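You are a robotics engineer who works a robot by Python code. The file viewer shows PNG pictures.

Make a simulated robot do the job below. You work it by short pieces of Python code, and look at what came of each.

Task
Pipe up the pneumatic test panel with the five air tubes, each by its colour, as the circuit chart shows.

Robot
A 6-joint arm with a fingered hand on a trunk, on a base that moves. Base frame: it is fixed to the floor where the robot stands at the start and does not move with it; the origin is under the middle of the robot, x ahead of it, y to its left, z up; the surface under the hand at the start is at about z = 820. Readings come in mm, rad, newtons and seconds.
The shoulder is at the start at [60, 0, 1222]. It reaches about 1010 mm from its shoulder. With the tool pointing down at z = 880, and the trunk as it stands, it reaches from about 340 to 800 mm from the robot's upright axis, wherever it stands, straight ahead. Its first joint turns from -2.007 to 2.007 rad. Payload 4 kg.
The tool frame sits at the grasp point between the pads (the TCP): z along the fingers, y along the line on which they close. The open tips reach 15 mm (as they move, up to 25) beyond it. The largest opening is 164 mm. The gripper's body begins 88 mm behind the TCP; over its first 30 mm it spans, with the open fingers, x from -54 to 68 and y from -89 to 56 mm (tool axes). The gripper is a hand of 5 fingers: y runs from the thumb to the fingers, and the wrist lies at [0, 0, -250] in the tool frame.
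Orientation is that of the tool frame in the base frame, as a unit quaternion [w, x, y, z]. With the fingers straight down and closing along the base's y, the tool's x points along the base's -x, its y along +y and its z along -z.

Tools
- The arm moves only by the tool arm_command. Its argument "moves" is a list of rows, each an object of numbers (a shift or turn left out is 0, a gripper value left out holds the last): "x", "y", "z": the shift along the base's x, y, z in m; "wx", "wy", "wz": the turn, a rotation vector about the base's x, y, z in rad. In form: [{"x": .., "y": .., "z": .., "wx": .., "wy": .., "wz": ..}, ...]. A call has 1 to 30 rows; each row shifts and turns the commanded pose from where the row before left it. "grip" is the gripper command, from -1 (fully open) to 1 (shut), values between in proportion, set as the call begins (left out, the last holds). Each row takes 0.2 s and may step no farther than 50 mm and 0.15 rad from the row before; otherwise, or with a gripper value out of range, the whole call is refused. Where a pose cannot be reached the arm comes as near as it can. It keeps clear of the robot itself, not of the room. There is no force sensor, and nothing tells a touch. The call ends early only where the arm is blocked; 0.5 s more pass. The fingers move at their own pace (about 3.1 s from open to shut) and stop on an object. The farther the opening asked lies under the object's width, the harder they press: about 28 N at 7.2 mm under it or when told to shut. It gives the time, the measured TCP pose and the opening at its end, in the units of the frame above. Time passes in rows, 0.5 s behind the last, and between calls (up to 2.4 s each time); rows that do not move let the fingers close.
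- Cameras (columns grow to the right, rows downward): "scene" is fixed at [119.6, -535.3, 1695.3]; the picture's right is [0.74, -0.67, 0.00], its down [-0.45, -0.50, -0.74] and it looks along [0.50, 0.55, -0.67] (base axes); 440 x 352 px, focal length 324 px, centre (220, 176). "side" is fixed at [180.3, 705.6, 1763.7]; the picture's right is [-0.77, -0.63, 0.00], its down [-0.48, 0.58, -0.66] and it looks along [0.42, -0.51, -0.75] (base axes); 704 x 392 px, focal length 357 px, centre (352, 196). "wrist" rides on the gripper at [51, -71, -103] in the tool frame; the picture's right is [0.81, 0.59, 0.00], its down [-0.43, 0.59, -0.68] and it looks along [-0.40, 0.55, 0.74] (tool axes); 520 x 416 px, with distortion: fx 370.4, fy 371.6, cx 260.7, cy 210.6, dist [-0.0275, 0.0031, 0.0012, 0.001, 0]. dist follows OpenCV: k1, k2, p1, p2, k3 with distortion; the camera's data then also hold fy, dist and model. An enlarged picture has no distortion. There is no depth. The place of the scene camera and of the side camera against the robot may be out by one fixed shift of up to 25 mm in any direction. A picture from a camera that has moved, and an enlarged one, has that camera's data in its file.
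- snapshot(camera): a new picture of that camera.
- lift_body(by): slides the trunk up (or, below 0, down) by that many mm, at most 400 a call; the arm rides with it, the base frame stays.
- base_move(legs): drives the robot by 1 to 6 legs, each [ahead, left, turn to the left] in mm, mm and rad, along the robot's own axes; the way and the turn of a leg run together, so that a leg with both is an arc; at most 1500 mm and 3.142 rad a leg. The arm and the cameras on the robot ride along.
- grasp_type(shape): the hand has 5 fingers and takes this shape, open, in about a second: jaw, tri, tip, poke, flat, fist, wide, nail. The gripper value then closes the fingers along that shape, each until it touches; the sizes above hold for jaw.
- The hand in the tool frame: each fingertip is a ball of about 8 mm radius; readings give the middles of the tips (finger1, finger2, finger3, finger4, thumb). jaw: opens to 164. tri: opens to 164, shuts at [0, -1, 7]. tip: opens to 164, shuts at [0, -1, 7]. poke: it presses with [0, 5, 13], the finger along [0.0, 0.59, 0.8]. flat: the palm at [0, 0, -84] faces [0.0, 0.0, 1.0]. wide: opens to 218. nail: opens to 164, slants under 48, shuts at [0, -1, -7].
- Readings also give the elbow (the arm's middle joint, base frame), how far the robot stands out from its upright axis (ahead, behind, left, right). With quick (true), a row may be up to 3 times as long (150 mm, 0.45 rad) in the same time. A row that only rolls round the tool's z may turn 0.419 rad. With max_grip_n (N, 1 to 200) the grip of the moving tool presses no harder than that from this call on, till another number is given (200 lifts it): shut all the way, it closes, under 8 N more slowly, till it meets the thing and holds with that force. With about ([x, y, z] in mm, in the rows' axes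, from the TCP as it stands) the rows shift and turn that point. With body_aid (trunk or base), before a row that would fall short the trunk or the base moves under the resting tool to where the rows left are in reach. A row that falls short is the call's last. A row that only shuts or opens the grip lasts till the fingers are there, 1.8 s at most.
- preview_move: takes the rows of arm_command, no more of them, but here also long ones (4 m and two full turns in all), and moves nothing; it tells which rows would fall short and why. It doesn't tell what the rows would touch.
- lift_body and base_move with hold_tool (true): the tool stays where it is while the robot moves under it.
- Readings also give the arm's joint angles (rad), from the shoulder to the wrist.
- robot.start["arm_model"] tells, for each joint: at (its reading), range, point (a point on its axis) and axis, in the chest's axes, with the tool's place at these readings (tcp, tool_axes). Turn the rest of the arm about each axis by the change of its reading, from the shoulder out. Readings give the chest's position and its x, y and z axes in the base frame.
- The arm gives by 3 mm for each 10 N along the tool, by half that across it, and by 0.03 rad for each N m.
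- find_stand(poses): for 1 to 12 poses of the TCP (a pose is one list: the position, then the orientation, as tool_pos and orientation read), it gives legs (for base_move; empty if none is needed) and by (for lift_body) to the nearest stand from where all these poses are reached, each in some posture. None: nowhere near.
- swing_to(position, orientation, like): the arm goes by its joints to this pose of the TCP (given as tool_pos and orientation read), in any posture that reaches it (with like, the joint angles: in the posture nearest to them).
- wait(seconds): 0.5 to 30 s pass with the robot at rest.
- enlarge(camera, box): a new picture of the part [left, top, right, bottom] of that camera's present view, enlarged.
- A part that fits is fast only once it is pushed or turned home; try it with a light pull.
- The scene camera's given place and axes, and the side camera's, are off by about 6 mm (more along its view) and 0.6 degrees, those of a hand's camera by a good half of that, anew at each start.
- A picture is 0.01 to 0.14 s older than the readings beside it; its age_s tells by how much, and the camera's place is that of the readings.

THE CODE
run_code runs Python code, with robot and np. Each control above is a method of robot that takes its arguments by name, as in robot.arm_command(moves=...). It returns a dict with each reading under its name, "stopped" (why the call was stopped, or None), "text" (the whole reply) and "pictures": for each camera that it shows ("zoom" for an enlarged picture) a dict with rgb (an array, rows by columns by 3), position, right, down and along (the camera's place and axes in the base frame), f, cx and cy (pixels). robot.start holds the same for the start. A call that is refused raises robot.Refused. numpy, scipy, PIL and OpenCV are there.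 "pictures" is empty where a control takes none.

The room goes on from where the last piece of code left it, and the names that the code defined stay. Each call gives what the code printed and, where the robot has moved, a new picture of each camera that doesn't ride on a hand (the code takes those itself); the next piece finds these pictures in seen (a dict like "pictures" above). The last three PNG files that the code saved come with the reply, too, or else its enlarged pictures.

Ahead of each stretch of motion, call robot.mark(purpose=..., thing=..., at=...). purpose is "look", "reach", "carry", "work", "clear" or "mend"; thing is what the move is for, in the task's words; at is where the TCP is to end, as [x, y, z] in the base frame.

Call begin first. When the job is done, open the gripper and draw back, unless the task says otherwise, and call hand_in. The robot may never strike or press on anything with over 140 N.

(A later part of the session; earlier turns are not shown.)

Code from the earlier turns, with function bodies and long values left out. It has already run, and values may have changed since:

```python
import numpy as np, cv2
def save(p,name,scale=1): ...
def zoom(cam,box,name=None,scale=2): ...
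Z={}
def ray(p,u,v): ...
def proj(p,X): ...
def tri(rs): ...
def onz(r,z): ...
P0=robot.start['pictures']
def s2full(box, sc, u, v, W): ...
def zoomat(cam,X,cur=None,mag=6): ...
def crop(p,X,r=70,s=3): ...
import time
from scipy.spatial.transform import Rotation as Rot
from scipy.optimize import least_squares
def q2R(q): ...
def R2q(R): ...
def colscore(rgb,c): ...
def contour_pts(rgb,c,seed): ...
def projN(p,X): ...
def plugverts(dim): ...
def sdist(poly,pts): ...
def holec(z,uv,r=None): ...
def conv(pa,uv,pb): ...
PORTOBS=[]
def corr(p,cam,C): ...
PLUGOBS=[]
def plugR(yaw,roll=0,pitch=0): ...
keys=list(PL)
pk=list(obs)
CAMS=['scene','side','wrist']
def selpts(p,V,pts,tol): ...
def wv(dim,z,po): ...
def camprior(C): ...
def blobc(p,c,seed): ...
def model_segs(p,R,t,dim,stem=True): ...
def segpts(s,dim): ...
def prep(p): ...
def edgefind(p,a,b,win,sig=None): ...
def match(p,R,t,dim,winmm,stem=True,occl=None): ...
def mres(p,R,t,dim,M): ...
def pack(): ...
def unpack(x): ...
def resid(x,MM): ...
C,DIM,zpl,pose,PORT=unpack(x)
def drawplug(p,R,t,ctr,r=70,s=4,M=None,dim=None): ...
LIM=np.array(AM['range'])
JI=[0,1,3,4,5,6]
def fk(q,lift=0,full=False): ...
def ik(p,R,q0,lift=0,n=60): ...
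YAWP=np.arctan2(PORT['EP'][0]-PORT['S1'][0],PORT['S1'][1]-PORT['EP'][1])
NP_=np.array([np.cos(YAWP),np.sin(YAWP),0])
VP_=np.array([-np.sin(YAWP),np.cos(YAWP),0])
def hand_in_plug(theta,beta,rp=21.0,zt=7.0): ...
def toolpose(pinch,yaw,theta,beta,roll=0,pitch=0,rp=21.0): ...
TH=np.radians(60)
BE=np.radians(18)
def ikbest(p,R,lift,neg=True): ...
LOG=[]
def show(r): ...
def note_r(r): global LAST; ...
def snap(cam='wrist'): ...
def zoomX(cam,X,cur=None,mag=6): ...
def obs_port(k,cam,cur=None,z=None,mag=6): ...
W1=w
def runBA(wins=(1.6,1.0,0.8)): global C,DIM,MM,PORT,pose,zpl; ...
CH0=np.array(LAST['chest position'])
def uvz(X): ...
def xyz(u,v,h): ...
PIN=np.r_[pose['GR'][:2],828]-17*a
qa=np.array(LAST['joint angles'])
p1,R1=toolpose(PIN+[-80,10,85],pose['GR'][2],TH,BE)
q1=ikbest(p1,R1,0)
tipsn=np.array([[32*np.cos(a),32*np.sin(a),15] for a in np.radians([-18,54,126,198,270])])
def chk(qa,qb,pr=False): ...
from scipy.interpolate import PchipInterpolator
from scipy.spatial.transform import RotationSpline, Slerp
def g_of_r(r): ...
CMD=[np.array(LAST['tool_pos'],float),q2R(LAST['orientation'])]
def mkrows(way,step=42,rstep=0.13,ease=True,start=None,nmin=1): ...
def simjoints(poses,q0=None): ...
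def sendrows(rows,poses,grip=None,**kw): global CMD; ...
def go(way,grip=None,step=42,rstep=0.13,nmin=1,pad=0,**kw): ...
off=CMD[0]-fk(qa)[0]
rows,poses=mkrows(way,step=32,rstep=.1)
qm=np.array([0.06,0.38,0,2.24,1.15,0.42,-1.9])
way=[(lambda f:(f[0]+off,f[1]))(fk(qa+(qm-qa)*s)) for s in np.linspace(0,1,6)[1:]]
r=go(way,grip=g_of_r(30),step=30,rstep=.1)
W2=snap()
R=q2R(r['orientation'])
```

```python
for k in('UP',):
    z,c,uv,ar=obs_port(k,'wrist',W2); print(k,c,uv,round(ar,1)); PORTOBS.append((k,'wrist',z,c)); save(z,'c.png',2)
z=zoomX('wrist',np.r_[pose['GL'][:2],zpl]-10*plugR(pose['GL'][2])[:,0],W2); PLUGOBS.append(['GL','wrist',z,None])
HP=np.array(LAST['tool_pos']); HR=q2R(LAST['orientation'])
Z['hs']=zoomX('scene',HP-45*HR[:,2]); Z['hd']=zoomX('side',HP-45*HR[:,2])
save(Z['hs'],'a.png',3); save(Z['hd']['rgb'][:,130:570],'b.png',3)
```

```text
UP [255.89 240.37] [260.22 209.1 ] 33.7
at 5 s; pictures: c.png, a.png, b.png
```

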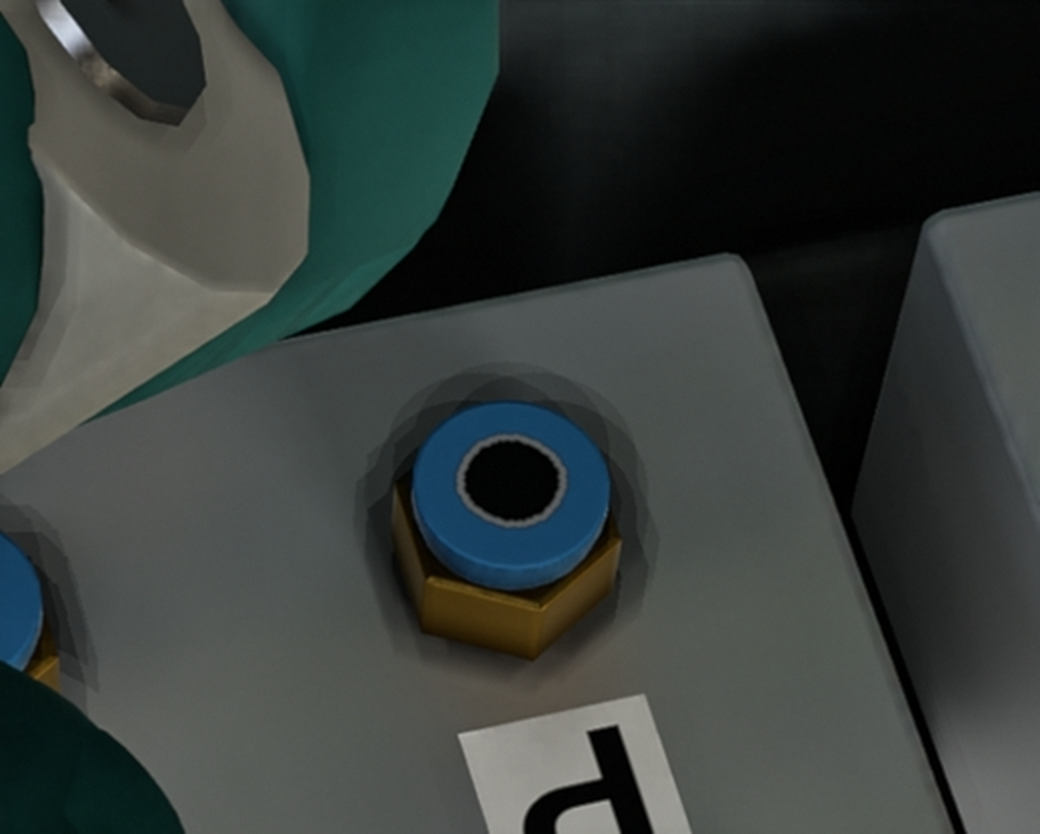

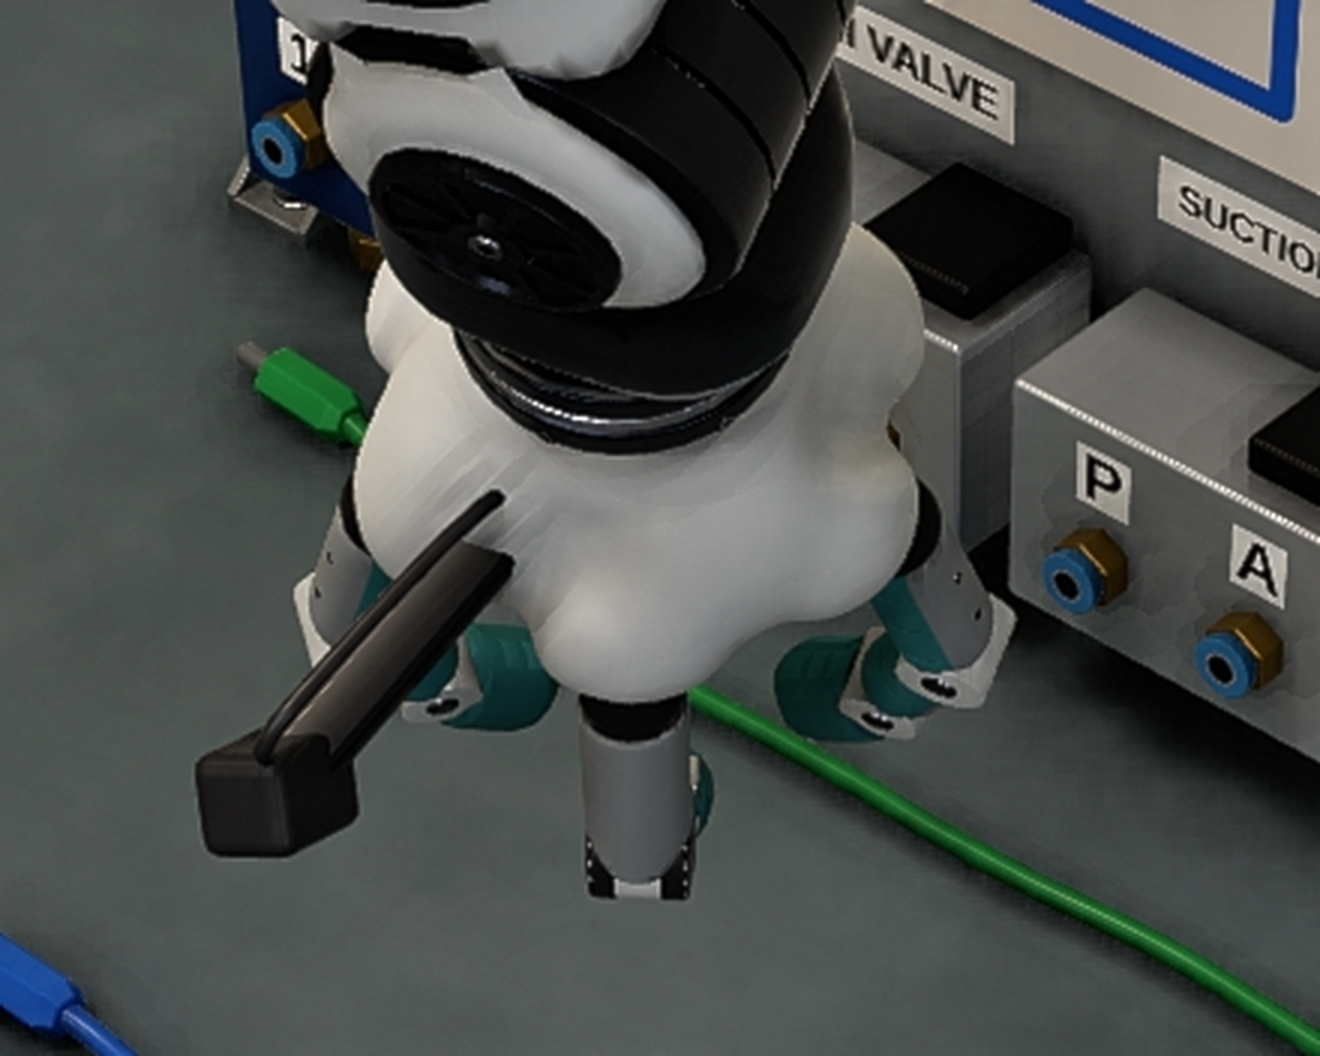

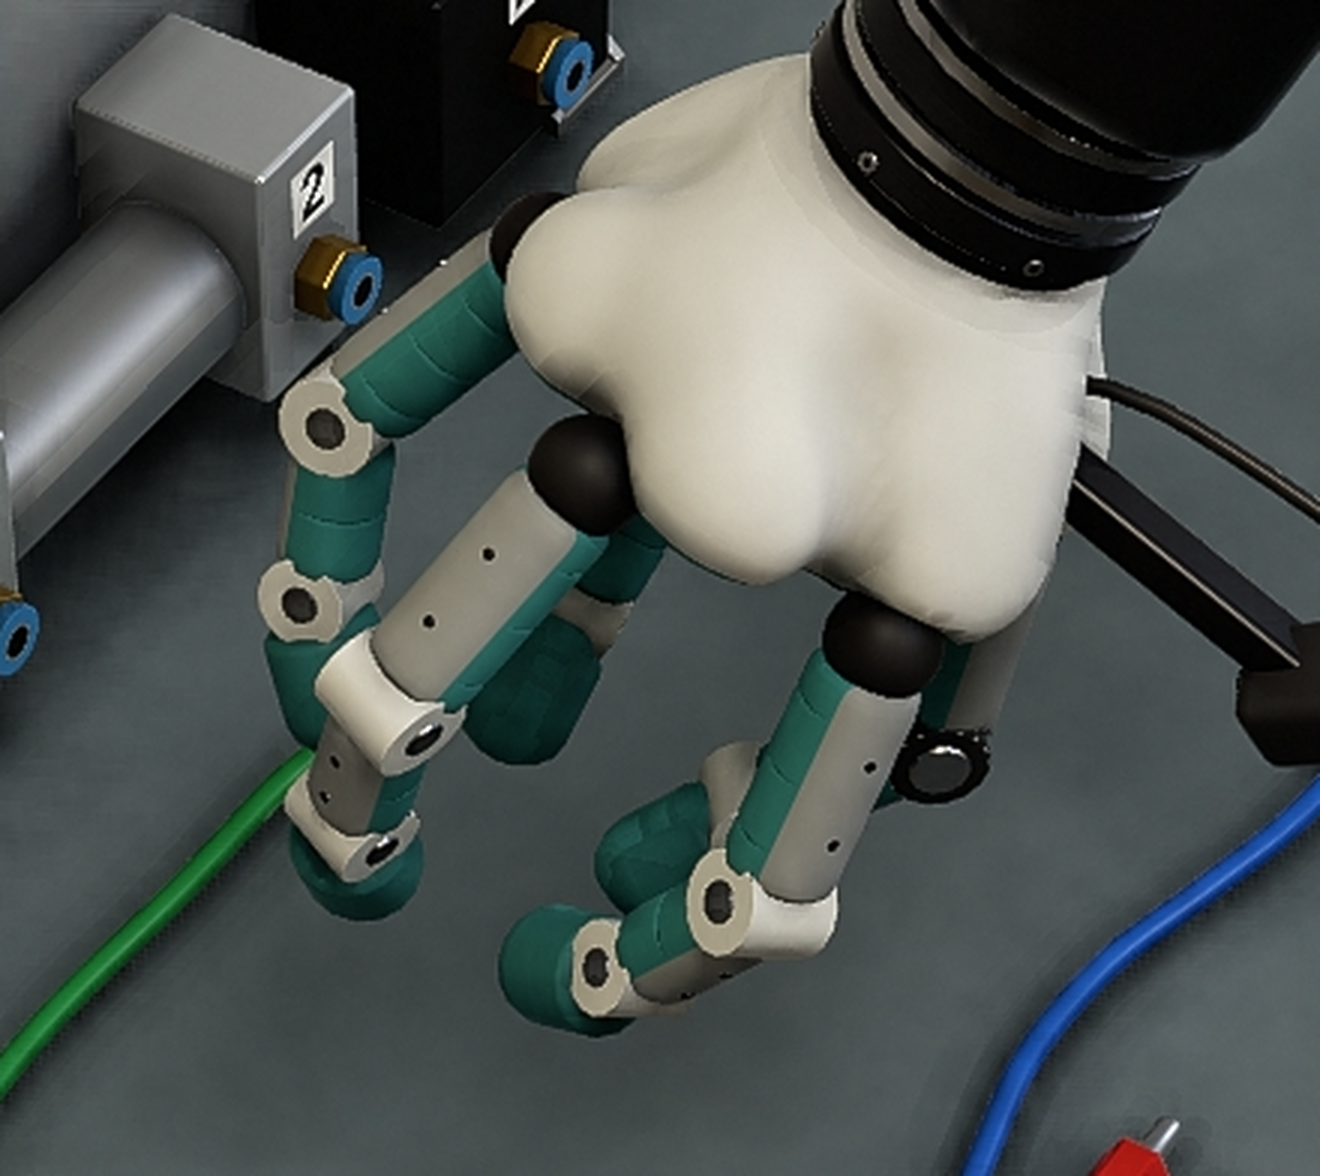

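```python
def toolcam(p):
    """the wrist picture's camera in the tool frame (nominal)"""
    q=dict(p); q['position']=np.array([51.43,-70.79,-103.0]); q['right']=np.array([.8090,.5878,0]); q['along']=np.array([-.3978,.5475,.7362]); q['down']=np.cross(q['along'],q['right']); return q
def camtool(p):
    """tool pose implied by a wrist picture's camera data"""
    q=toolcam(p); A=np.array([p['right'],p['down'],p['along']]).T; B=np.array([q['right'],q['down'],q['along']]).T
    U_,_,V_=np.linalg.svd(A@B.T); R=U_@V_; return np.array(p['position'])-R@q['position'],R
for wv_,rr in((P0['wrist'],robot.start),(W1,LOG[0]),(W2,LOG[1])):
    p,R=camtool(wv_); print(p,rr['tool_pos'],np.degrees(Rot.from_matrix(R@q2R(rr['orientation']).T).as_rotvec()))
def onplane(r,n,d):
    o,v=r; return o+v*(d-o@n)/(v@n)
tc=toolcam(W2)
def fing(az): a=np.radians(az); return np.array([np.cos(a),np.sin(a),0]),np.array([-np.sin(a),np.cos(a),0])
for nm,az,sg,uvs in(('thumb',-90,1,[(265,245),(417,252)]),('f1',-18,-1,[(812,255),(680,208)])):
    er,et=fing(az)
    for uv in uvs:
        for w_ in(9,10,11):
            X=onplane(ray(tc,uv[0]/2,uv[1]/2),et*sg,w_); print(nm,w_,round(X@er,1),round(X[2],1),end=' | ')
        print()
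runBA((2.5,1.6,1.0))
hp,hR=camtool(W2); sc_=corr(Z['hd'],'side',C)
def raytool(p,u,v):
    o,d=ray(p,u,v); return hR.T@(o-hp),hR.T@d
for nm,az,uvs in(('f3',126,[(530,235),(325,428),(298,605)]),('f1',-18,[(884,643),(718,902),(596,967)])):
    er,et=fing(az)
    for i,uv in enumerate(uvs):
        r_=raytool(sc_,uv[0]/3+130,uv[1]/3); sg=np.sign(r_[0]@et)
        X=onplane(r_,et*sg,0 if i==0 else 10); print(nm,round(X@er,1),round(X[2],1))
print({k:np.r_[pose[k][:2],np.degrees(pose[k][2])] for k in('GR','GL')},PORT['EP'],PORT['S1'])
```

```text
[ 443.13  147.63 1253.16] [445.1, 147.4, 1253.1] [ 0.09  0.02 -0.03]
[ 555.93  208.86 1252.36] [557.8, 209.7, 1252.7] [ 0.13 -0.09  0.05]
[657.4  125.21 983.77] [657.8, 125.3, 983.9] [-0.09  0.12  0.06]
thumb 9 56.0 -36.9 | thumb 10 56.4 -38.5 | thumb 11 56.7 -40.0 | 
thumb 9 37.1 -11.6 | thumb 10 37.9 -13.7 | thumb 11 38.7 -15.9 | 
f1 9 58.3 -42.1 | f1 10 58.6 -43.6 | f1 11 58.9 -45.0 | 
f1 9 47.1 -14.6 | f1 10 47.6 -16.7 | f1 11 48.2 -18.7 | 
2.5 232.1
1.6 167.5
1.0 127.0
{'scene': array([-5.65,  2.99, -3.31, -0.24,  0.56, -0.02]), 'side': array([-6.8 , 15.17, -1.29,  0.15,  0.19,  0.27]), 'wrist': array([-0.31,  0.43,  0.02, -0.39, -0.09,  0.27])} [ 7.45 23.77  4.5   5.01 12.89  2.97] 821.9975258746537
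port residuals [('S1', 'wrist', [0.2, -0.0]), ('S2', 'wrist', [0.0, -0.1]), ('VP', 'wrist', [-0.1, -0.0]), ('VA', 'wrist', [-0.0, -0.1]), ('VB', 'wrist', [-0.1, -0.1]), ('S1', 'wrist', [-0.2, -0.1]), ('S2', 'wrist', [-0.0, 0.1]), ('VP', 'wrist', [0.0, 0.0]), ('VA', 'wrist', [0.0, 0.1]), ('VB', 'wrist', [0.1, 0.2]), ('UP', 'wrist', [6.2, -31.1])]
f3 51.3 -80.9
f3 60.3 -32.9
f3 47.4 -1.4
f1 45.0 -79.8
f1 58.4 -31.6
f1 46.2 -0.8
{'GR': array([796.29, -99.11, -86.87]), 'GL': array([770.17, 414.74,  92.53])} [ 852.67 -130.41  870.52] [788.13 433.66 870.59]
at 5 s; pictures: none, as the robot has not moved
```

```python
DIM=np.array([7.45,23.7,4.5,5.0,12.9,3.0])
VIEW={}
def vkey(p): return tuple(np.round(np.r_[p['position'],p['along']],4))
def corr(p,cam,C,V=None):
    c=C[cam]
    if cam=='wrist': c=c+(VIEW if V is None else V).get(vkey(p),0)
    q=dict(p)
    if 'A' not in p:
        U_,_,V_=np.linalg.svd(np.array([p['right'],p['down'],p['along']]).T); p['A']=U_@V_
    A=p['A']; A2=A@Rot.from_rotvec(c[3:6]).as_matrix()
    q['position']=np.array(p['position'])+A@c[:3]; q['right'],q['down'],q['along']=A2.T; q.pop('A',None)
    return q
def mpack(M,dim=None):
    dim=DIM if dim is None else dim
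    if not M: return np.zeros((0,3)),np.zeros((0,2)),np.zeros((0,2))
    return np.array([segpts(m[0],dim).mean(0) for m in M]),np.array([m[1] for m in M]),np.array([m[2] for m in M])
def rob(r,c=1.5): return np.sign(r)*c*np.sqrt(np.log1p((r/c)**2))
def runBA(wins=(1.0,0.8),pr=True):
    global C,zpl,pose,PORT,VIEW
    vk=list(dict.fromkeys([vkey(o[2]) for o in PLUGOBS+PORTOBS if o[1]=='wrist'])); ks=list(pose)
    def un(x):
        C={c:x[6*i:6*i+6] for i,c in enumerate(CAMS)}; n=19
        po={k:x[n+4*i:n+4*i+4] for i,k in enumerate(ks)}; n+=4*len(ks)
        pt={k:x[n+3*i:n+3*i+3] for i,k in enumerate(pk)}; n+=30
        return C,x[18],po,pt,{k:x[n+6*i:n+6*i+6] for i,k in enumerate(vk)}
    x=np.r_[np.concatenate([C[c] for c in CAMS]),zpl,np.concatenate([pose[k] for k in ks]),np.concatenate([PORT[k] for k in pk]),np.concatenate([VIEW.get(k,np.zeros(6)) for k in vk])]
    def res(x,MM,x0):
        C,z,po,pt,V=un(x); r=[camprior(C),(x-x0)*.003]+[v/np.array([.8,.8,.8,.0015,.0015,.0015]) for v in V.values()]
        for (k,cam,p,_),(X,e,n) in zip(PLUGOBS,MM):
            if len(X):
                sc=p['f']/np.linalg.norm(p['position']-np.r_[po[k][:2],z])
                r.append(rob(((projN(corr(p,cam,C,V),X@plugR(po[k][2],po[k][3]).T+np.r_[po[k][:2],z])-e)*n).sum(1)/max(.8,.2*sc)))
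        for k,cam,p,c in PORTOBS:
            sc=p['f']/np.linalg.norm(p['position']-pt[k]); r.append((projN(corr(p,cam,C,V),pt[k])-c)/max(.3,.06*sc))
        Pp=np.array([pt[k] for k in pk]); r.append((Pp[:,2]-Pp[:,2].mean())/0.1)
        d=Pp[-1]-Pp[0]; r.append(np.cross(Pp-Pp[0],d/np.linalg.norm(d))[:,2]/0.15)
        return np.concatenate(r)
    for win in wins:
        C,zpl,pose,PORT,VIEW=un(x)
        if win is not None: MM=[mpack(match(corr(p,cam,C),plugR(pose[k][2],pose[k][3]),np.r_[pose[k][:2],zpl],DIM,win)) for k,cam,p,_ in PLUGOBS]
        s=least_squares(res,x,args=(MM,x.copy()),x_scale='jac',max_nfev=8); x=s.x
    C,zpl,pose,PORT,VIEW=un(x)
    if pr:
        print('cost',round(s.cost,1),{c:np.r_[C[c][:3],np.degrees(C[c][3:])] for c in C},'zpl',round(zpl,2))
        for v in VIEW.values(): print('  view',v[:3],np.degrees(v[3:]))
t0=time.time()
last=PLUGOBS.pop(); runBA((1.0,1.0)); PLUGOBS.append(last); runBA((2,1.2,.8)); print(time.time()-t0)
print({k:np.r_[pose[k][:2],np.degrees(pose[k][2])] for k in('GR','GL')},PORT['EP'],PORT['S1'])
k,cam,p,_=last; R=plugR(pose[k][2],pose[k][3]); tt=np.r_[pose[k][:2],zpl]; save(drawplug(corr(p,cam,C),R,tt,tt-9*R[:,0],150,3),'a.png')
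```

```text
cost 131.2 {'scene': array([-0.39,  3.98, -3.6 , -0.24,  0.41, -0.18]), 'side': array([-0.27, 12.13,  2.88,  0.16,  0.02,  0.11]), 'wrist': array([-2.53, -1.26, -2.85, -0.24,  0.01,  0.1 ])} zpl 823.74
  view [-0.39  0.22 -0.19] [-0.04 -0.    0.02]
  view [ 0.11  0.13 -0.05] [-0.03  0.   -0.01]
  view [ 0.02 -0.48 -0.05] [0.03 0.   0.  ]
cost 139.9 {'scene': array([-0.85,  2.84, -3.17, -0.28,  0.44, -0.13]), 'side': array([-1.21, 11.92,  3.52,  0.18,  0.06,  0.15]), 'wrist': array([-2.84, -0.66, -2.85, -0.22,  0.  ,  0.17])} zpl 824.32
  view [-0.35  0.28 -0.09] [-0.04 -0.02  0.01]
  view [-0.    0.01  0.04] [-0.03 -0.01 -0.02]
  view [ 0.06 -0.36 -0.25] [0.04 0.02 0.04]
40.39413809776306
{'GR': array([ 796.18, -102.13,  -86.81]), 'GL': array([768.48, 409.62,  92.81])} [ 852.39 -133.18  872.72] [786.25 428.56 872.74]
at 5 s; pictures: a.png
```

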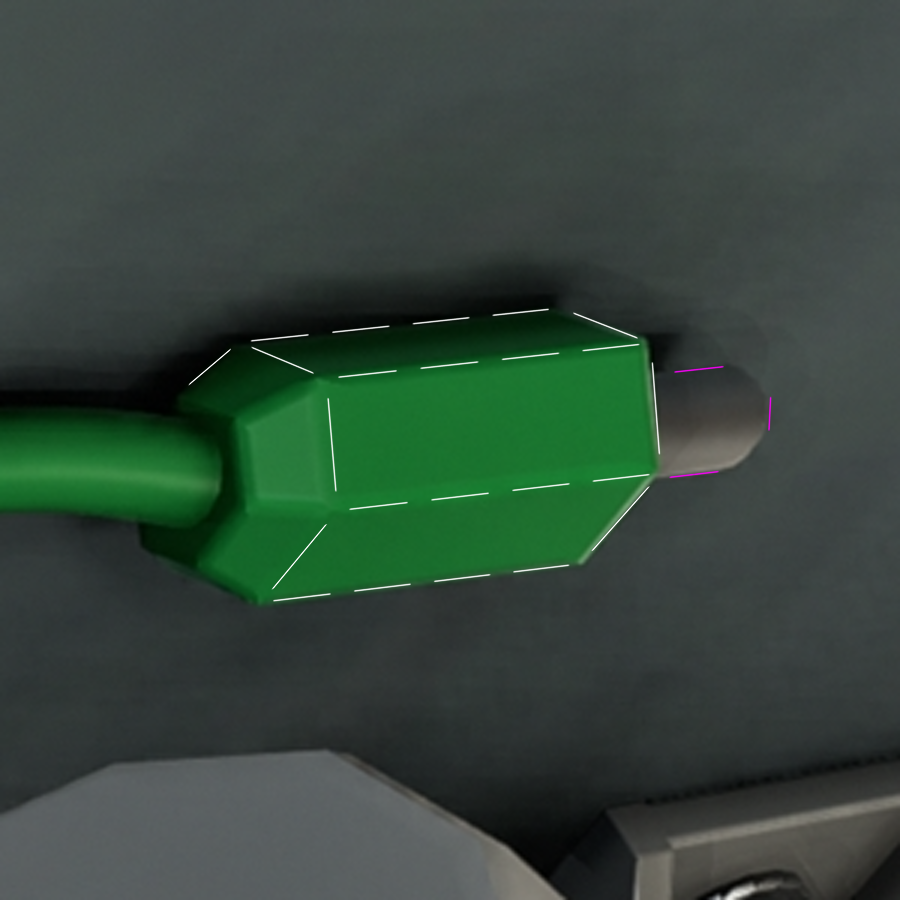

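```python
hp,hR=camtool(W2)
def intool(pc,hp,hR):
    q=dict(pc); q['position']=hR.T@(pc['position']-hp)
    for a in('right','down','along'): q[a]=hR.T@pc[a]
    return q
tw=intool(corr(W2,'wrist',C,{}),hp,hR); print(tw['position'])
for nm,az,sg,uvs in(('thumb',-90,1,[(265,245),(417,252)]),('f1',-18,-1,[(812,255),(680,208)])):
    er,et=fing(az)
    for uv in uvs:
        for w_ in(7,8,9,10):
            X=onplane(ray(tw,uv[0]/2,uv[1]/2),et*sg,w_); print(nm,w_,round(X@er,1),round(X[2],1),end=' | ')
        print()
sc_=corr(Z['hd'],'side',C)
for nm,az,uvs in(('f3',126,[(530,235),(325,428),(298,605)]),('f1',-18,[(884,643),(718,902),(596,967)])):
    er,et=fing(az)
    for i,uv in enumerate(uvs):
        r_=raytool(sc_,uv[0]/3+130,uv[1]/3); sg=np.sign(r_[0]@et)
        for w_ in ((0,) if i==0 else (7,8,9,10)):
            X=onplane(r_,et*sg,w_); print(nm,w_,round(X@er,1),round(X[2],1),end=' | ')
        print()
zt=zoom('wrist',[130,60,400,290]); tz=intool(corr(zt,'wrist',C,{}),hp,hR)
im=cv2.resize(zt['rgb'],None,fx=2.5,fy=2.5,interpolation=cv2.INTER_CUBIC)
def ball(im,p,X,r,s,o=(0,0),col=(255,255,0)):
    d=X-p['position']; L=np.linalg.norm(d); d=d/L; e1=np.cross(d,[0.3,0.5,0.1]); e1/=np.linalg.norm(e1); e2=np.cross(d,e1); a=np.linspace(0,2*np.pi,40)[:,None]
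    Q=(projN(p,X+r*(np.cos(a)*e1+np.sin(a)*e2))-o)*s; cv2.polylines(im,[Q.astype(np.int32)],True,col,1,cv2.LINE_AA)
for tp in LAST['fingertips']: ball(im,tz,np.array(tp),8,2.5)
save(im,'a.png')
im=cv2.resize(Z['hd']['rgb'][:,130:570],None,fx=3,fy=3,interpolation=cv2.INTER_CUBIC)
for tp in LAST['fingertips']: ball(im,sc_,hR@np.array(tp)+hp,8,3,(130,0))
save(im,'b.png')
```

```text
[  50.55  -74.41 -104.65]
thumb 7 59.1 -37.0 | thumb 8 59.4 -38.6 | thumb 9 59.8 -40.1 | thumb 10 60.1 -41.7 | 
thumb 7 39.6 -11.3 | thumb 8 40.4 -13.4 | thumb 9 41.2 -15.5 | thumb 10 42.0 -17.7 | 
f1 7 56.8 -36.1 | f1 8 57.1 -37.5 | f1 9 57.4 -39.0 | f1 10 57.7 -40.4 | 
f1 7 44.1 -5.2 | f1 8 44.6 -7.3 | f1 9 45.2 -9.4 | f1 10 45.7 -11.4 | 
f3 0 50.5 -85.8 | 
f3 7 59.8 -36.1 | f3 8 59.7 -36.8 | f3 9 59.5 -37.4 | f3 10 59.3 -38.1 | 
f3 7 47.0 -4.8 | f3 8 46.9 -5.5 | f3 9 46.7 -6.2 | f3 10 46.6 -6.9 | 
f1 0 45.4 -85.2 | 
f1 7 56.4 -34.8 | f1 8 57.2 -35.7 | f1 9 58.0 -36.6 | f1 10 58.8 -37.5 | 
f1 7 44.2 -4.0 | f1 8 45.0 -4.9 | f1 9 45.9 -5.9 | f1 10 46.7 -6.9 |
at 5 s; pictures: a.png, b.png
```

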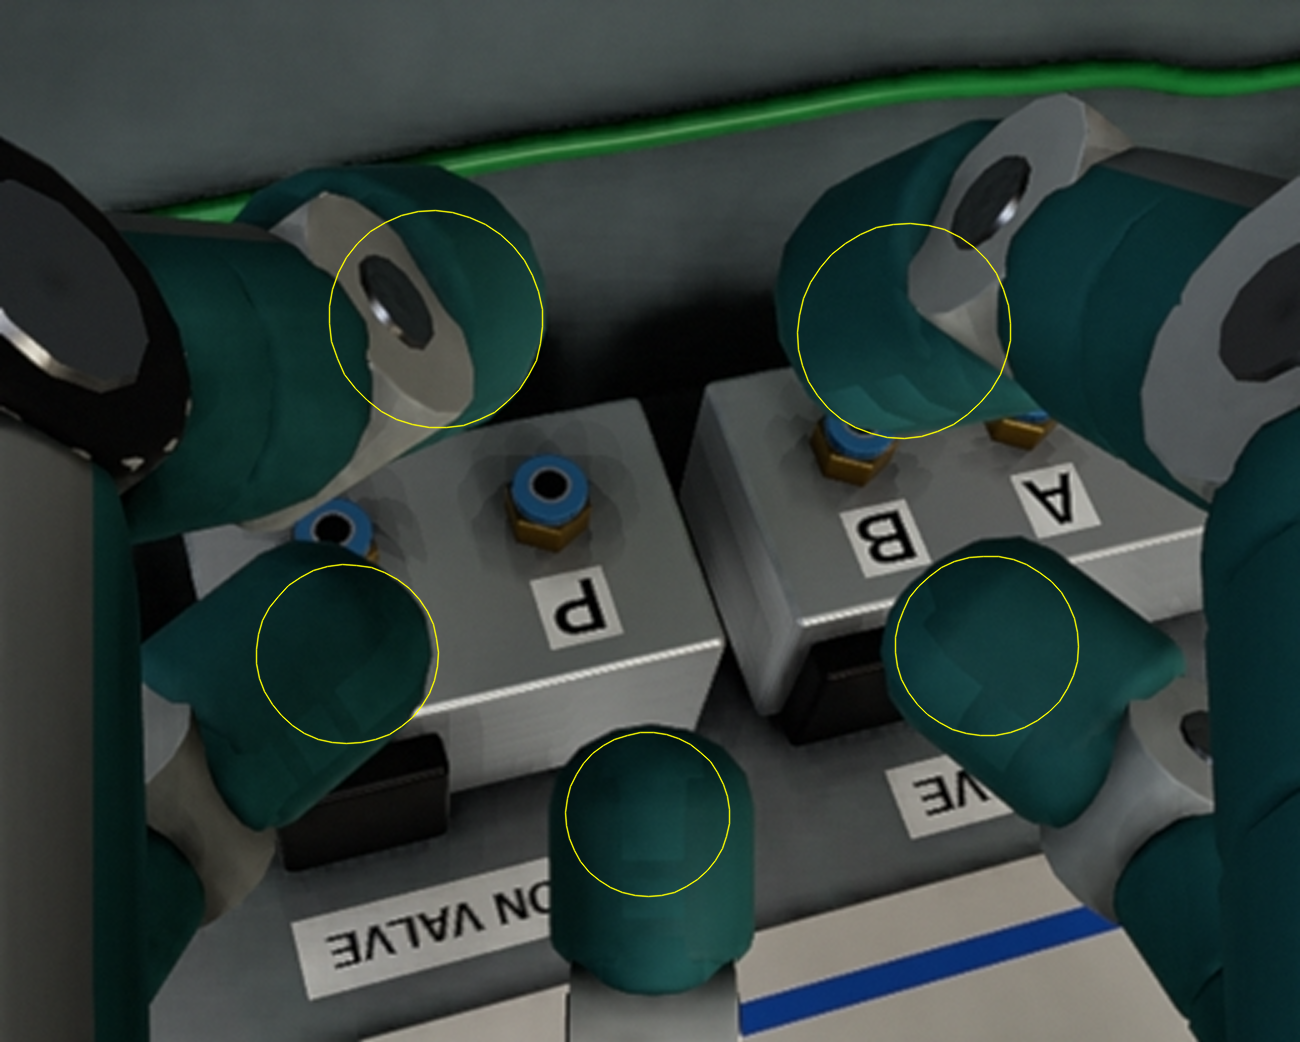

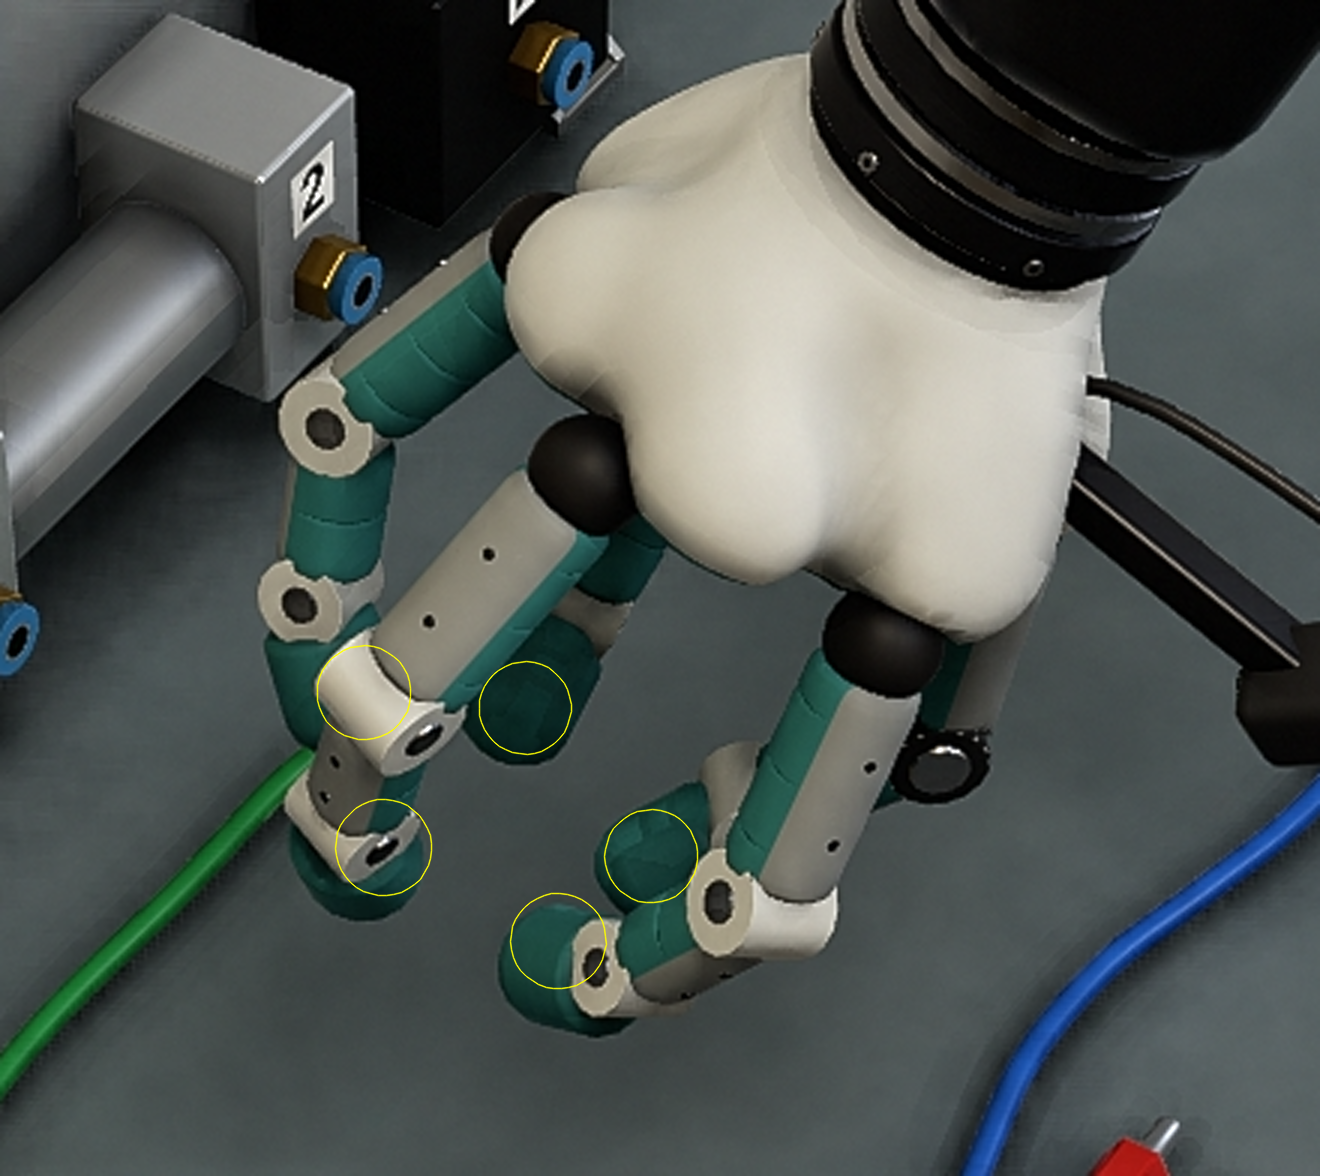

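```python
TH=np.radians(45);BE=np.radians(90)
def ikbest(p,R,lift=0,neg=True):
    for j4 in(0,-1.2,1.2):
        for j6 in(0,-2,2):
            q,e=ik(p,R,[-np.arctan2(p[1]-CH0[1],p[0]-CH0[0]),.6,0,1.7,j4,-.7 if neg else .7,j6],lift)
            q[4]=(q[4]+np.pi)%(2*np.pi)-np.pi;q[6]=(q[6]+np.pi)%(2*np.pi)-np.pi
            if e<1e-3 and (q[5]<0)==neg and q[3]>0: return q
for k in keys:
    a=plugR(pose[k][2])[:,0]; p,R=toolpose(np.r_[pose[k][:2],826]-20*a,pose[k][2],TH,BE); print(k,ikbest(p,R))
for lift in(0,100,170):
  print(lift)
  for k in pk:
    p,R=toolpose(PORT[k]-20*NP_,YAWP,TH,BE); print(k,ikbest(p,R,lift))
```

```text
YL [-0.77  0.94  0.    1.93 -1.19 -0.65 -2.77]
YR [-0.62  0.9   0.    2.06  2.23 -0.89  2.93]
RL [-0.68  0.98  0.    1.81 -1.39 -0.65 -2.63]
RR [-0.32  0.91  0.    2.02  1.97 -0.85  2.86]
AL [-0.09  0.92  0.    1.97 -1.84 -0.82 -2.8 ]
AR [ 0.17  0.94  0.    1.91  1.59 -0.75  2.72]
BL [ 0.39  0.86  0.    2.22 -2.13 -0.82 -3.07]
BR [ 0.64  0.91  0.    2.02  1.   -0.65  2.89]
GL [-0.26  1.2   0.    1.26 -2.01 -0.87 -2.21]
GR [-0.04  1.18  0.    1.32  2.1  -0.96  2.32]
0
S1 [-0.68  0.95  0.    1.65  1.19 -0.42  2.4 ]
S2 [-0.61  0.92  0.    1.73  1.01 -0.41  2.54]
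VP [-0.5   0.88  0.    1.83  0.73 -0.41  2.73]
VA [-0.42  0.86  0.    1.87  0.56 -0.41  2.84]
VB [-0.34  0.84  0.    1.91  0.4  -0.41  2.93]
UP [-0.2   0.83  0.    1.95  0.14 -0.42  3.07]
UA [-0.11  0.83  0.    1.95 -0.02 -0.42 -3.13]
R1 [ 0.02  0.83  0.    1.94 -0.25 -0.42 -3.01]
R2 [ 0.27  0.88  0.    1.83 -0.75 -0.41 -2.72]
EP [ 0.41  0.93  0.    1.69 -1.1  -0.41 -2.47]
100
S1 [-0.68  1.19  0.    1.51  1.   -0.46  2.6 ]
S2 [-0.61  1.16  0.    1.59  0.84 -0.47  2.73]
VP [-0.5   1.13  0.    1.69  0.59 -0.49  2.89]
VA [-0.42  1.11  0.    1.73  0.45 -0.51  2.96]
VB [-0.34  1.1   0.    1.77  0.32 -0.52  3.02]
UP [-0.2   1.09  0.    1.8   0.11 -0.54  3.1 ]
UA [-0.11  1.09  0.    1.81 -0.02 -0.54 -3.14]
R1 [ 0.02  1.09  0.    1.79 -0.2  -0.53 -3.07]
R2 [ 0.27  1.13  0.    1.68 -0.6  -0.49 -2.88]
EP [ 0.41  1.17  0.    1.55 -0.93 -0.47 -2.66]
170
S1 [-0.68  1.37  0.    1.36  0.95 -0.48  2.66]
S2 [-0.61  1.34  0.    1.44  0.78 -0.49  2.78]
VP [-0.5   1.31  0.    1.54  0.55 -0.53  2.93]
VA [-0.42  1.3   0.    1.59  0.42 -0.55  3.  ]
VB [-0.34  1.29  0.    1.63  0.3  -0.57  3.05]
UP [-0.2   1.28  0.    1.66  0.1  -0.58  3.11]
UA [-0.11  1.28  0.    1.67 -0.02 -0.59 -3.14]
R1 [ 0.02  1.28  0.    1.65 -0.18 -0.58 -3.09]
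R2 [ 0.27  1.31  0.    1.54 -0.56 -0.53 -2.92]
EP [ 0.41  1.36  0.    1.4  -0.87 -0.49 -2.72]
at 5 s; pictures: none, as the robot has not moved
```

```python
BE=np.radians(162)
for k in keys:
    a=plugR(pose[k][2])[:,0]; p,R=toolpose(np.r_[pose[k][:2],826]-20*a,pose[k][2],TH,BE); print(k,ikbest(p,R))
for k in('S1','UA','EP'):
    p,R=toolpose(PORT[k]-20*NP_,YAWP,TH,BE); print(k,ikbest(p,R))
a=plugR(pose['GR'][2])[:,0]; PIN=np.r_[pose['GR'][:2],826]-20*a
p1,R1=toolpose(PIN+[-75,15,75],pose['GR'][2],TH,BE); q1=ikbest(p1,R1); print(p1,q1)
qm=np.array(LAST['joint angles']); print(chk(qm,q1,True))
for s in np.linspace(0,1,11):
    p,R=fk(qm+(q1-qm)*s); print(uvz(R@[60,-82,-110]+p),end=' ')
```

```text
YL [-0.77  0.94  0.    1.93 -1.19 -0.65  2.26]
YR [-0.62  0.9   0.    2.06  2.23 -0.89  1.68]
RL [-0.68  0.98  0.    1.81 -1.39 -0.65  2.39]
RR [-0.32  0.91  0.    2.02  1.97 -0.85  1.61]
AL [-0.09  0.92  0.    1.97 -1.84 -0.82  2.23]
AR [ 0.17  0.94  0.    1.91  1.59 -0.75  1.47]
BL [ 0.39  0.86  0.    2.22 -2.13 -0.82  1.96]
BR [ 0.64  0.91  0.    2.02  1.   -0.65  1.63]
GL [-0.26  1.2   0.    1.26 -2.01 -0.87  2.81]
GR [-0.04  1.18  0.    1.32  2.1  -0.96  1.06]
S1 [-0.68  0.95  0.    1.65  1.18 -0.42  1.15]
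UA [-0.11  0.83  0.    1.95 -0.02 -0.42  1.9 ]
EP [ 0.41  0.93  0.    1.69 -1.11 -0.41  2.56]
[720.62 -77.05 920.8 ] [-0.07  0.87  0.    1.72  2.06 -0.93  1.17]
[[655.75 125.22 985.07]
 [692.59 103.08 976.88]
 [723.05  78.52 969.43]
 [746.56  52.58 962.45]
 [762.78  26.35 955.72]
 [771.67   0.99 949.14]
 [773.39 -22.38 942.67]
 [768.4  -42.71 936.41]
 [757.34 -59.07 930.5 ]
 [741.07 -70.7  925.2 ]
 [720.62 -77.05 920.8 ]]
(-9, 72, 74, 0)
[-299.12  247.34  222.44] [-265.65  272.17  219.16] [-220.51  290.74  216.32] [-167.75  297.5   214.5 ] [-113.6   289.15  214.13] [-65.26 265.43 215.39] [-29.42 229.28 218.18] [-10.91 186.28 222.23] [-11.72 143.58 227.09] [-30.65 108.49 232.27] [-63.61  87.1  237.15]
at 5 s; pictures: none, as the robot has not moved
```

```python
robot.mark(purpose='reach',thing='green tube, right plug',at=[float(v) for v in p1])
r=note_r(robot.swing_to(position=[float(v) for v in p1],orientation=R2q(R1),like=[float(v) for v in q1]))
CMD=[p1.copy(),R1.copy()]
W3=snap(); save(W3,'a.png',2); print(camtool(W3)[0]-p1, np.array(r['tool_pos'])-p1)
pc=corr(W3,'wrist',C)
for k in pk: print(k,proj(pc,PORT[k])*2,end='; ')
print(proj(pc,np.r_[pose['GR'][:2],zpl])*2)
```

```text
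t 10.2 pos [720.9, -77.3, 921.0] q [-0.216, -0.564, 0.732, -0.314] w 43.5 stopped None
 joints [-0.07, 0.857, 0.0, 1.73, 2.066, -0.927, 1.169] base [114.1, 58.9, -0.001] trunk [-750.0, 240.0]
 tips [[28.1, -8.1, 6.9], [18.1, 24.1, 6.9], [-18.9, 23.9, 6.6], [-28.2, -8.9, 6.6], [0.3, -30.0, 6.4]]
[0.52 0.14 0.68] [ 0.28 -0.25  0.2 ]
S1 [-11757.81  16995.19]; S2 [-6658.6   9684.47]; VP [-2867.47  4415.12]; VA [-1857.62  3032.27]; VB [-1303.71  2256.21]; UP [-840.81 1536.12]; UA [-672.83 1223.62]; R1 [-491.51  850.56]; R2 [-165.94  181.76]; EP [  35.19 -199.48]; [211.64 167.21]
at 10 s; pictures: scene, side, a.png
```

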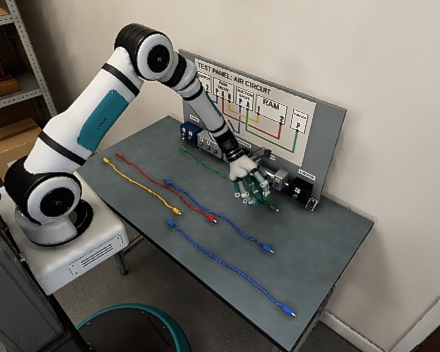

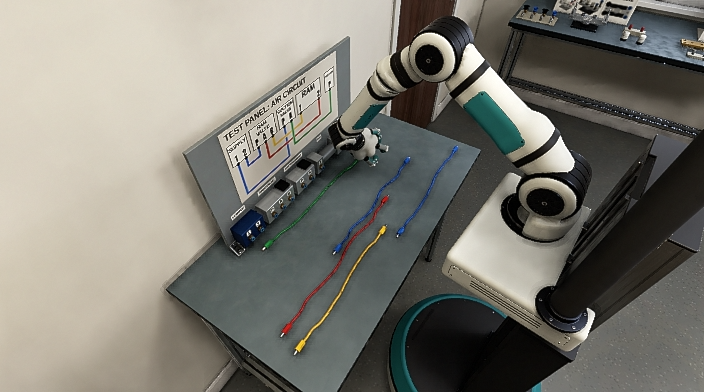

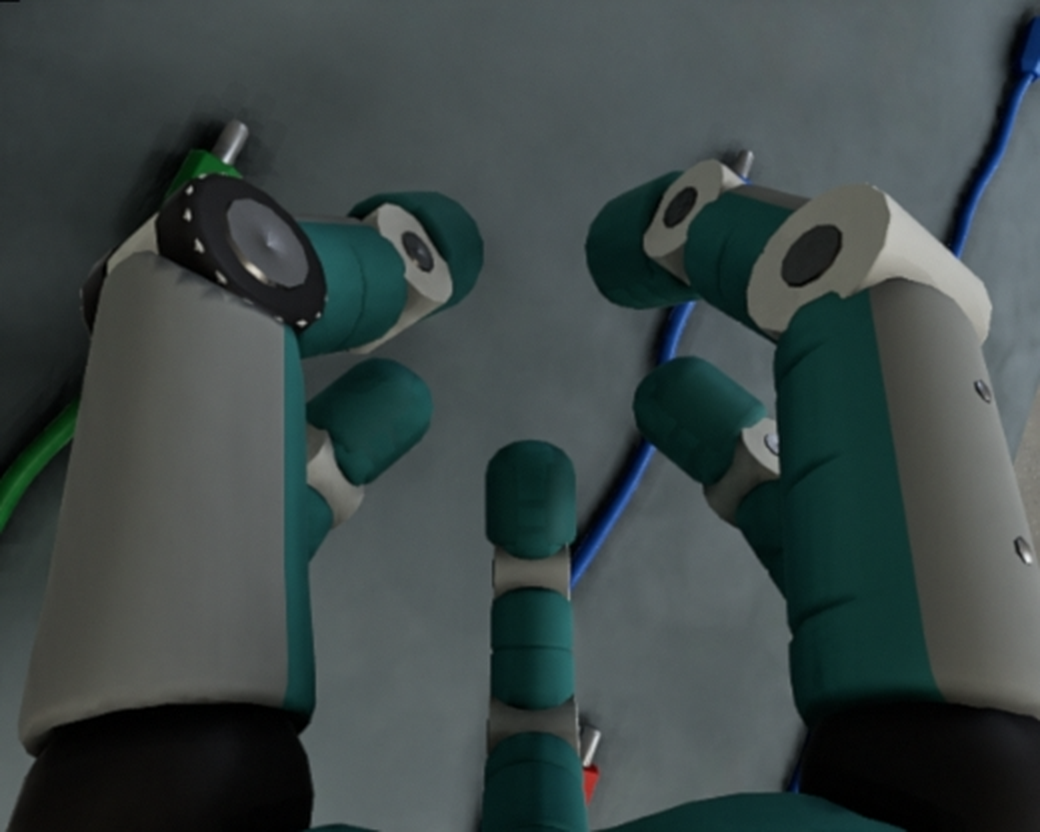

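```python
AZ=[-18,54,126,198,270]
def finger_pts(i,tip):
    er,et=fing(AZ[i]); r=tip@er; z=tip[2]; lat=tip@et
    L1,L2,L3=(48.5,33,20.5) if i<4 else (47,31,23.5); k=.73 if i<4 else -.3
    b=np.array([46,-84.]); d=np.array([r,z])-b; D=np.linalg.norm(d)
    js=np.linspace(0,1.3,60); ex=L1+L2*np.cos(js)+L3*np.cos(js*(1+k)); ey=L2*np.sin(js)+L3*np.sin(js*(1+k))
    j=np.interp(-D,-np.hypot(ex,ey),js); off=np.interp(j,js,np.arctan2(ey,ex)); a1=np.arctan2(-d[0],d[1])-off
    P=[b]
    for L,a in((L1,a1),(L2,a1+j),(L3,a1+j*(1+k))): P.append(P[-1]+L*np.array([-np.sin(a),np.cos(a)]))
    P[-1]=np.array([r,z])
    return np.array([er*p[0]+et*lat*(p[1]+84)/(z+84)+[0,0,p[1]] for p in P])
def tips_r(r,rp=None): 
    return np.array([fing(a)[0]*(rp if (rp and i in(2,3)) else r)+[0,0,7] for i,a in enumerate(AZ)])
def handcaps(tips,vis=True):
    caps=[]
    for i,tp in enumerate(np.array(tips,float)):
        P=finger_pts(i,tp); et=fing(AZ[i])[1]
        caps+=[(P[0],P[1],10),(P[1],P[2],8.8),(P[2],P[3],10.3 if vis else 8)]
        if vis: caps+=[(P[1]-4*et,P[1]+4*et,10),(P[2]-3*et,P[2]+3*et,8.5)]
    return caps
BODY=[(np.array([0,0,-125.]),np.array([0,0,-250.]),42),(np.array([0,0,-215.]),np.array([0,0,-250.]),58),(np.array([52,-73,-112.]),np.array([56,-78,-120.]),18),(np.array([20,-28,-135.]),np.array([56,-78,-120.]),9)]+[(np.array([40*np.cos(a),40*np.sin(a),-100.]),np.array([15*np.cos(a),15*np.sin(a),-130.]),21) for a in np.radians(AZ)]
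def segseg(A,B,c0,c1):
    ts=np.linspace(0,1,12)[:,None]; Q=c0+(c1-c0)*ts; d=B-A
    s=np.clip((Q-A)@d/(d@d),0,1); return np.linalg.norm(A+s[:,None]*d-Q,axis=1).min()
def mkoccl(hp,hR,tips,body=False,margin=0.6,extra=()):
    caps=[(hR@a+hp,hR@b+hp,r) for a,b,r in handcaps(tips)+(BODY if body else [])]+list(extra)
    ts=np.linspace(0,1,10)[None,:,None]
    Q=(np.array([c[0] for c in caps])[:,None]*(1-ts)+np.array([c[1] for c in caps])[:,None]*ts); rad=np.repeat([c[2] for c in caps],10); Q=Q.reshape(-1,3)
    def clear(p,X):
        d=p['position']-X; s=np.clip((Q-X)@d/(d@d),0,1); return (np.linalg.norm(X+s[:,None]*d-Q,axis=1)-rad).min()
    def f(p,W_): return any(clear(p,X)<margin for X in W_)
    f.clear=clear
    return f
_match=match
def match(p,R,t,dim,winmm,stem=True,occl=None): return _match(p,R,t,dim,winmm,stem,occl or p.get('occl'))
def truetool(W):
    """tool pose of a wrist view, with that view's fitted allowance"""
    hp,hR=camtool(W); a=corr(W,'wrist',C,{}); b=corr(W,'wrist',C)
    A=np.array([a[k] for k in('right','down','along')]).T; B=np.array([b[k] for k in('right','down','along')]).T
    D=B@A.T; return b['position']+D@(hp-a['position']),D@hR
def plugT(k): return plugR(pose[k][2],pose[k][3]),np.r_[pose[k][:2],zpl]
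def addplugview(k,W,mag=6,off=-8):
    R,t=plugT(k); z=zoomX('wrist',t+off*R[:,0],W,mag); z['occl']=mkoccl(*camtool(W),LAST['fingertips']); PLUGOBS.append([k,'wrist',z,None]); return z
def viewplug(z,cam,R,t,win=1.0,size=480,span=26,off=-7):
    pc=corr(z,cam,C); sc=z['f']/np.linalg.norm(t-pc['position']); r=int(span*sc); M=match(pc,R,t,DIM,win)
    return cv2.resize(drawplug(pc,R,t,t+off*R[:,0],r,max(1,int(np.ceil(size/2/r))),M=M),(size,size),interpolation=cv2.INTER_AREA)
zs=[(k,addplugview(k,W3,4,o)) for k,o in(('GR',3),('AR',5),('RR',5),('BR',-10))]
runBA((2,1.2,.8))
save(np.hstack([viewplug(z,'wrist',*plugT(k),size=360) for k,z in zs]),'a.png')
print({k:np.r_[pose[k][:2],np.degrees(pose[k][2])] for k in('GR','GL')},PORT['EP'],PORT['S1'])
```

```text
cost 140.7 {'scene': array([-0.45,  3.12, -4.77, -0.29,  0.45, -0.12]), 'side': array([-0.6 , 11.54,  3.1 ,  0.18,  0.07,  0.15]), 'wrist': array([-3.15, -0.84, -3.83, -0.23, -0.02,  0.16])} zpl 824.17
  view [-0.26  0.03 -0.02] [-0.02 -0.01  0.03]
  view [ 0.11 -0.17  0.18] [-0.01 -0.   -0.  ]
  view [-0.22 -0.22 -0.09] [ 0.02 -0.    0.04]
  view [ 0.06  0.26 -0.46] [-0.02  0.01 -0.05]
{'GR': array([ 796.08, -103.41,  -87.11]), 'GL': array([768.43, 408.86,  92.76])} [ 852.33 -134.4   872.61] [786.24 427.83 872.62]
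at 10 s; pictures: a.png
```

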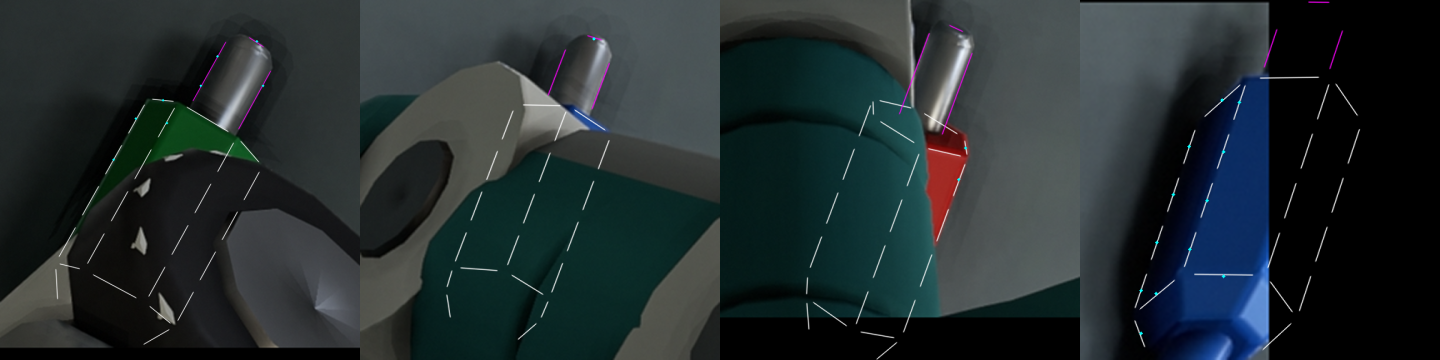

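```python
def ztab(): return zpl-6.45
def uvz(X): X=np.asarray(X,float); d=X-PORT['EP']; return np.stack([d@NP_,d@VP_,X[...,2]-ztab()],-1)
def xyz(u,v,h): X=PORT['EP']+u*NP_+v*VP_; X[2]=ztab()+h; return X
def updpanel():
    global YAWP,NP_,VP_
    YAWP=np.arctan2(PORT['EP'][0]-PORT['S1'][0],PORT['S1'][1]-PORT['EP'][1]); NP_=np.array([np.cos(YAWP),np.sin(YAWP),0]); VP_=np.array([-np.sin(YAWP),np.cos(YAWP),0])
updpanel(); print(np.degrees(YAWP),{k:uvz(PORT[k]) for k in pk})
BOX=[((13.5,495,31),(60,584,91)),((13.5,355,31),(60,480,91)),((13.5,244,31),(60,333,91)),((13.5,189,31),(60,224,91)),((13.5,65,31),(60,100,91)),((13.5,-35,31),(60,34,91)),((20,100,35),(60,190,85)),((58,-80,0),(70,640,420)),((17,357,90),(55,393,99)),((17,246,90),(55,282,99)),((15,575,0),(60,605,42)),((15,-70,0),(60,-38,42))]
def clearance(p,R,tips,vis=False):
    caps=handcaps(tips,vis)+BODY; ts=np.linspace(0,1,10)[None,:,None]
    Q=(np.array([c[0] for c in caps])[:,None]*(1-ts)+np.array([c[1] for c in caps])[:,None]*ts).reshape(-1,3); rad=np.repeat([c[2] for c in caps],10)
    U=uvz(Q@R.T+p); d=np.full(len(U),1e9)
    for lo,hi in BOX+[((0,uvz(PORT[k])[1]-8,47),(14,uvz(PORT[k])[1]+8,63)) for k in pk]:
        d=np.minimum(d,np.linalg.norm(np.maximum(np.maximum(lo-U,U-hi),0),axis=1))
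    d=d-rad; return round(float(d.min()),1),int(d.argmin()//10),round(float((U[:,2]-rad).min()),1)
def grasp_pose(k,h=0,back=20.,r=28.3,roll=0.,lat=0.):
    R,t=plugT(k); a=plugR(pose[k][2])[:,0]; l=plugR(pose[k][2])[:,1]
    # tips at opening r stand h above the table; closing brings them to 'back' behind the front face
    pin=t-(back+(r-26.2)*.809*np.cos(TH))*a+lat*l; pin[2]=ztab()+8+h
    return toolpose(pin,pose[k][2],TH,BE,roll=roll,rp=.809*r)
for h in(0,15):
  for roll in(0,.05): print(h,roll,clearance(*grasp_pose('GR',h,roll=roll),tips_r(28.3)))
ph,Rh_=grasp_pose('GR',14,roll=.04)
rows,poses=mkrows([(ph+[-12,2,14],Rh_),(ph,Rh_)],step=25)
print([clearance(p,R,tips_r(30)) for p,R in poses])
```

```text
6.705139602417071 {'S1': array([ -0.  , 566.09,  54.9 ]), 'S2': array([ -0.01, 526.01,  54.88]), 'VP': array([ -0.04, 460.92,  54.87]), 'VA': array([  0.01, 420.83,  54.88]), 'VB': array([  0.03, 380.72,  54.88]), 'UP': array([ -0.01, 312.63,  54.89]), 'UA': array([  0.02, 268.6 ,  54.89]), 'R1': array([  0.  , 207.42,  54.9 ]), 'R2': array([-0.01, 83.15, 54.88]), 'EP': array([ 0.  ,  0.  , 54.89])}
0 0 (0.9, 12, -0.2)
0 0.05 (4.1, 12, -1.5)
15 0 (0.9, 12, 14.8)
15 0.05 (4.1, 12, 13.5)
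[(75.4, 12, 67.1), (52.9, 12, 53.7), (30.3, 12, 38.2), (9.4, 12, 21.2), (2.5, 12, 11.8)]
at 10 s; pictures: none, as the robot has not moved
```

```python
robot.mark(purpose='reach',thing='green tube, right plug',at=[float(v) for v in ph])
r=sendrows(rows,poses,grip=g_of_r(28.3))
W4=snap(); save(W4,'a.png',2); print(camtool(W4)[0]-CMD[0])
z=addplugview('GR',W4,3)
zs_=zoomX('scene',PIN); 
save(zs_,'b.png',2.5); save(viewplug(z,'wrist',*plugT('GR'),size=800),'c.png')
```

```text
t 11.6 pos [795.2, -94.8, 862.5] q [-0.202, -0.555, 0.739, -0.324] w 41.2 stopped None
 joints [-0.033, 1.117, 0.0, 1.388, 2.075, -0.939, 1.115] base [114.1, 58.9, -0.001] trunk [-750.0, 240.0]
 tips [[27.2, -9.3, 6.9], [17.1, 23.2, 7.8], [-16.0, 23.5, 7.0], [-27.9, -9.4, 7.5], [0.2, -27.9, 5.6]]
 err [ 0.47 -1.3   1.66] [ 0.15  0.08 -0.15]
[ 0.18 -1.85  0.97]
at 12 s; pictures: scene, side, a.png, b.png, c.png
```

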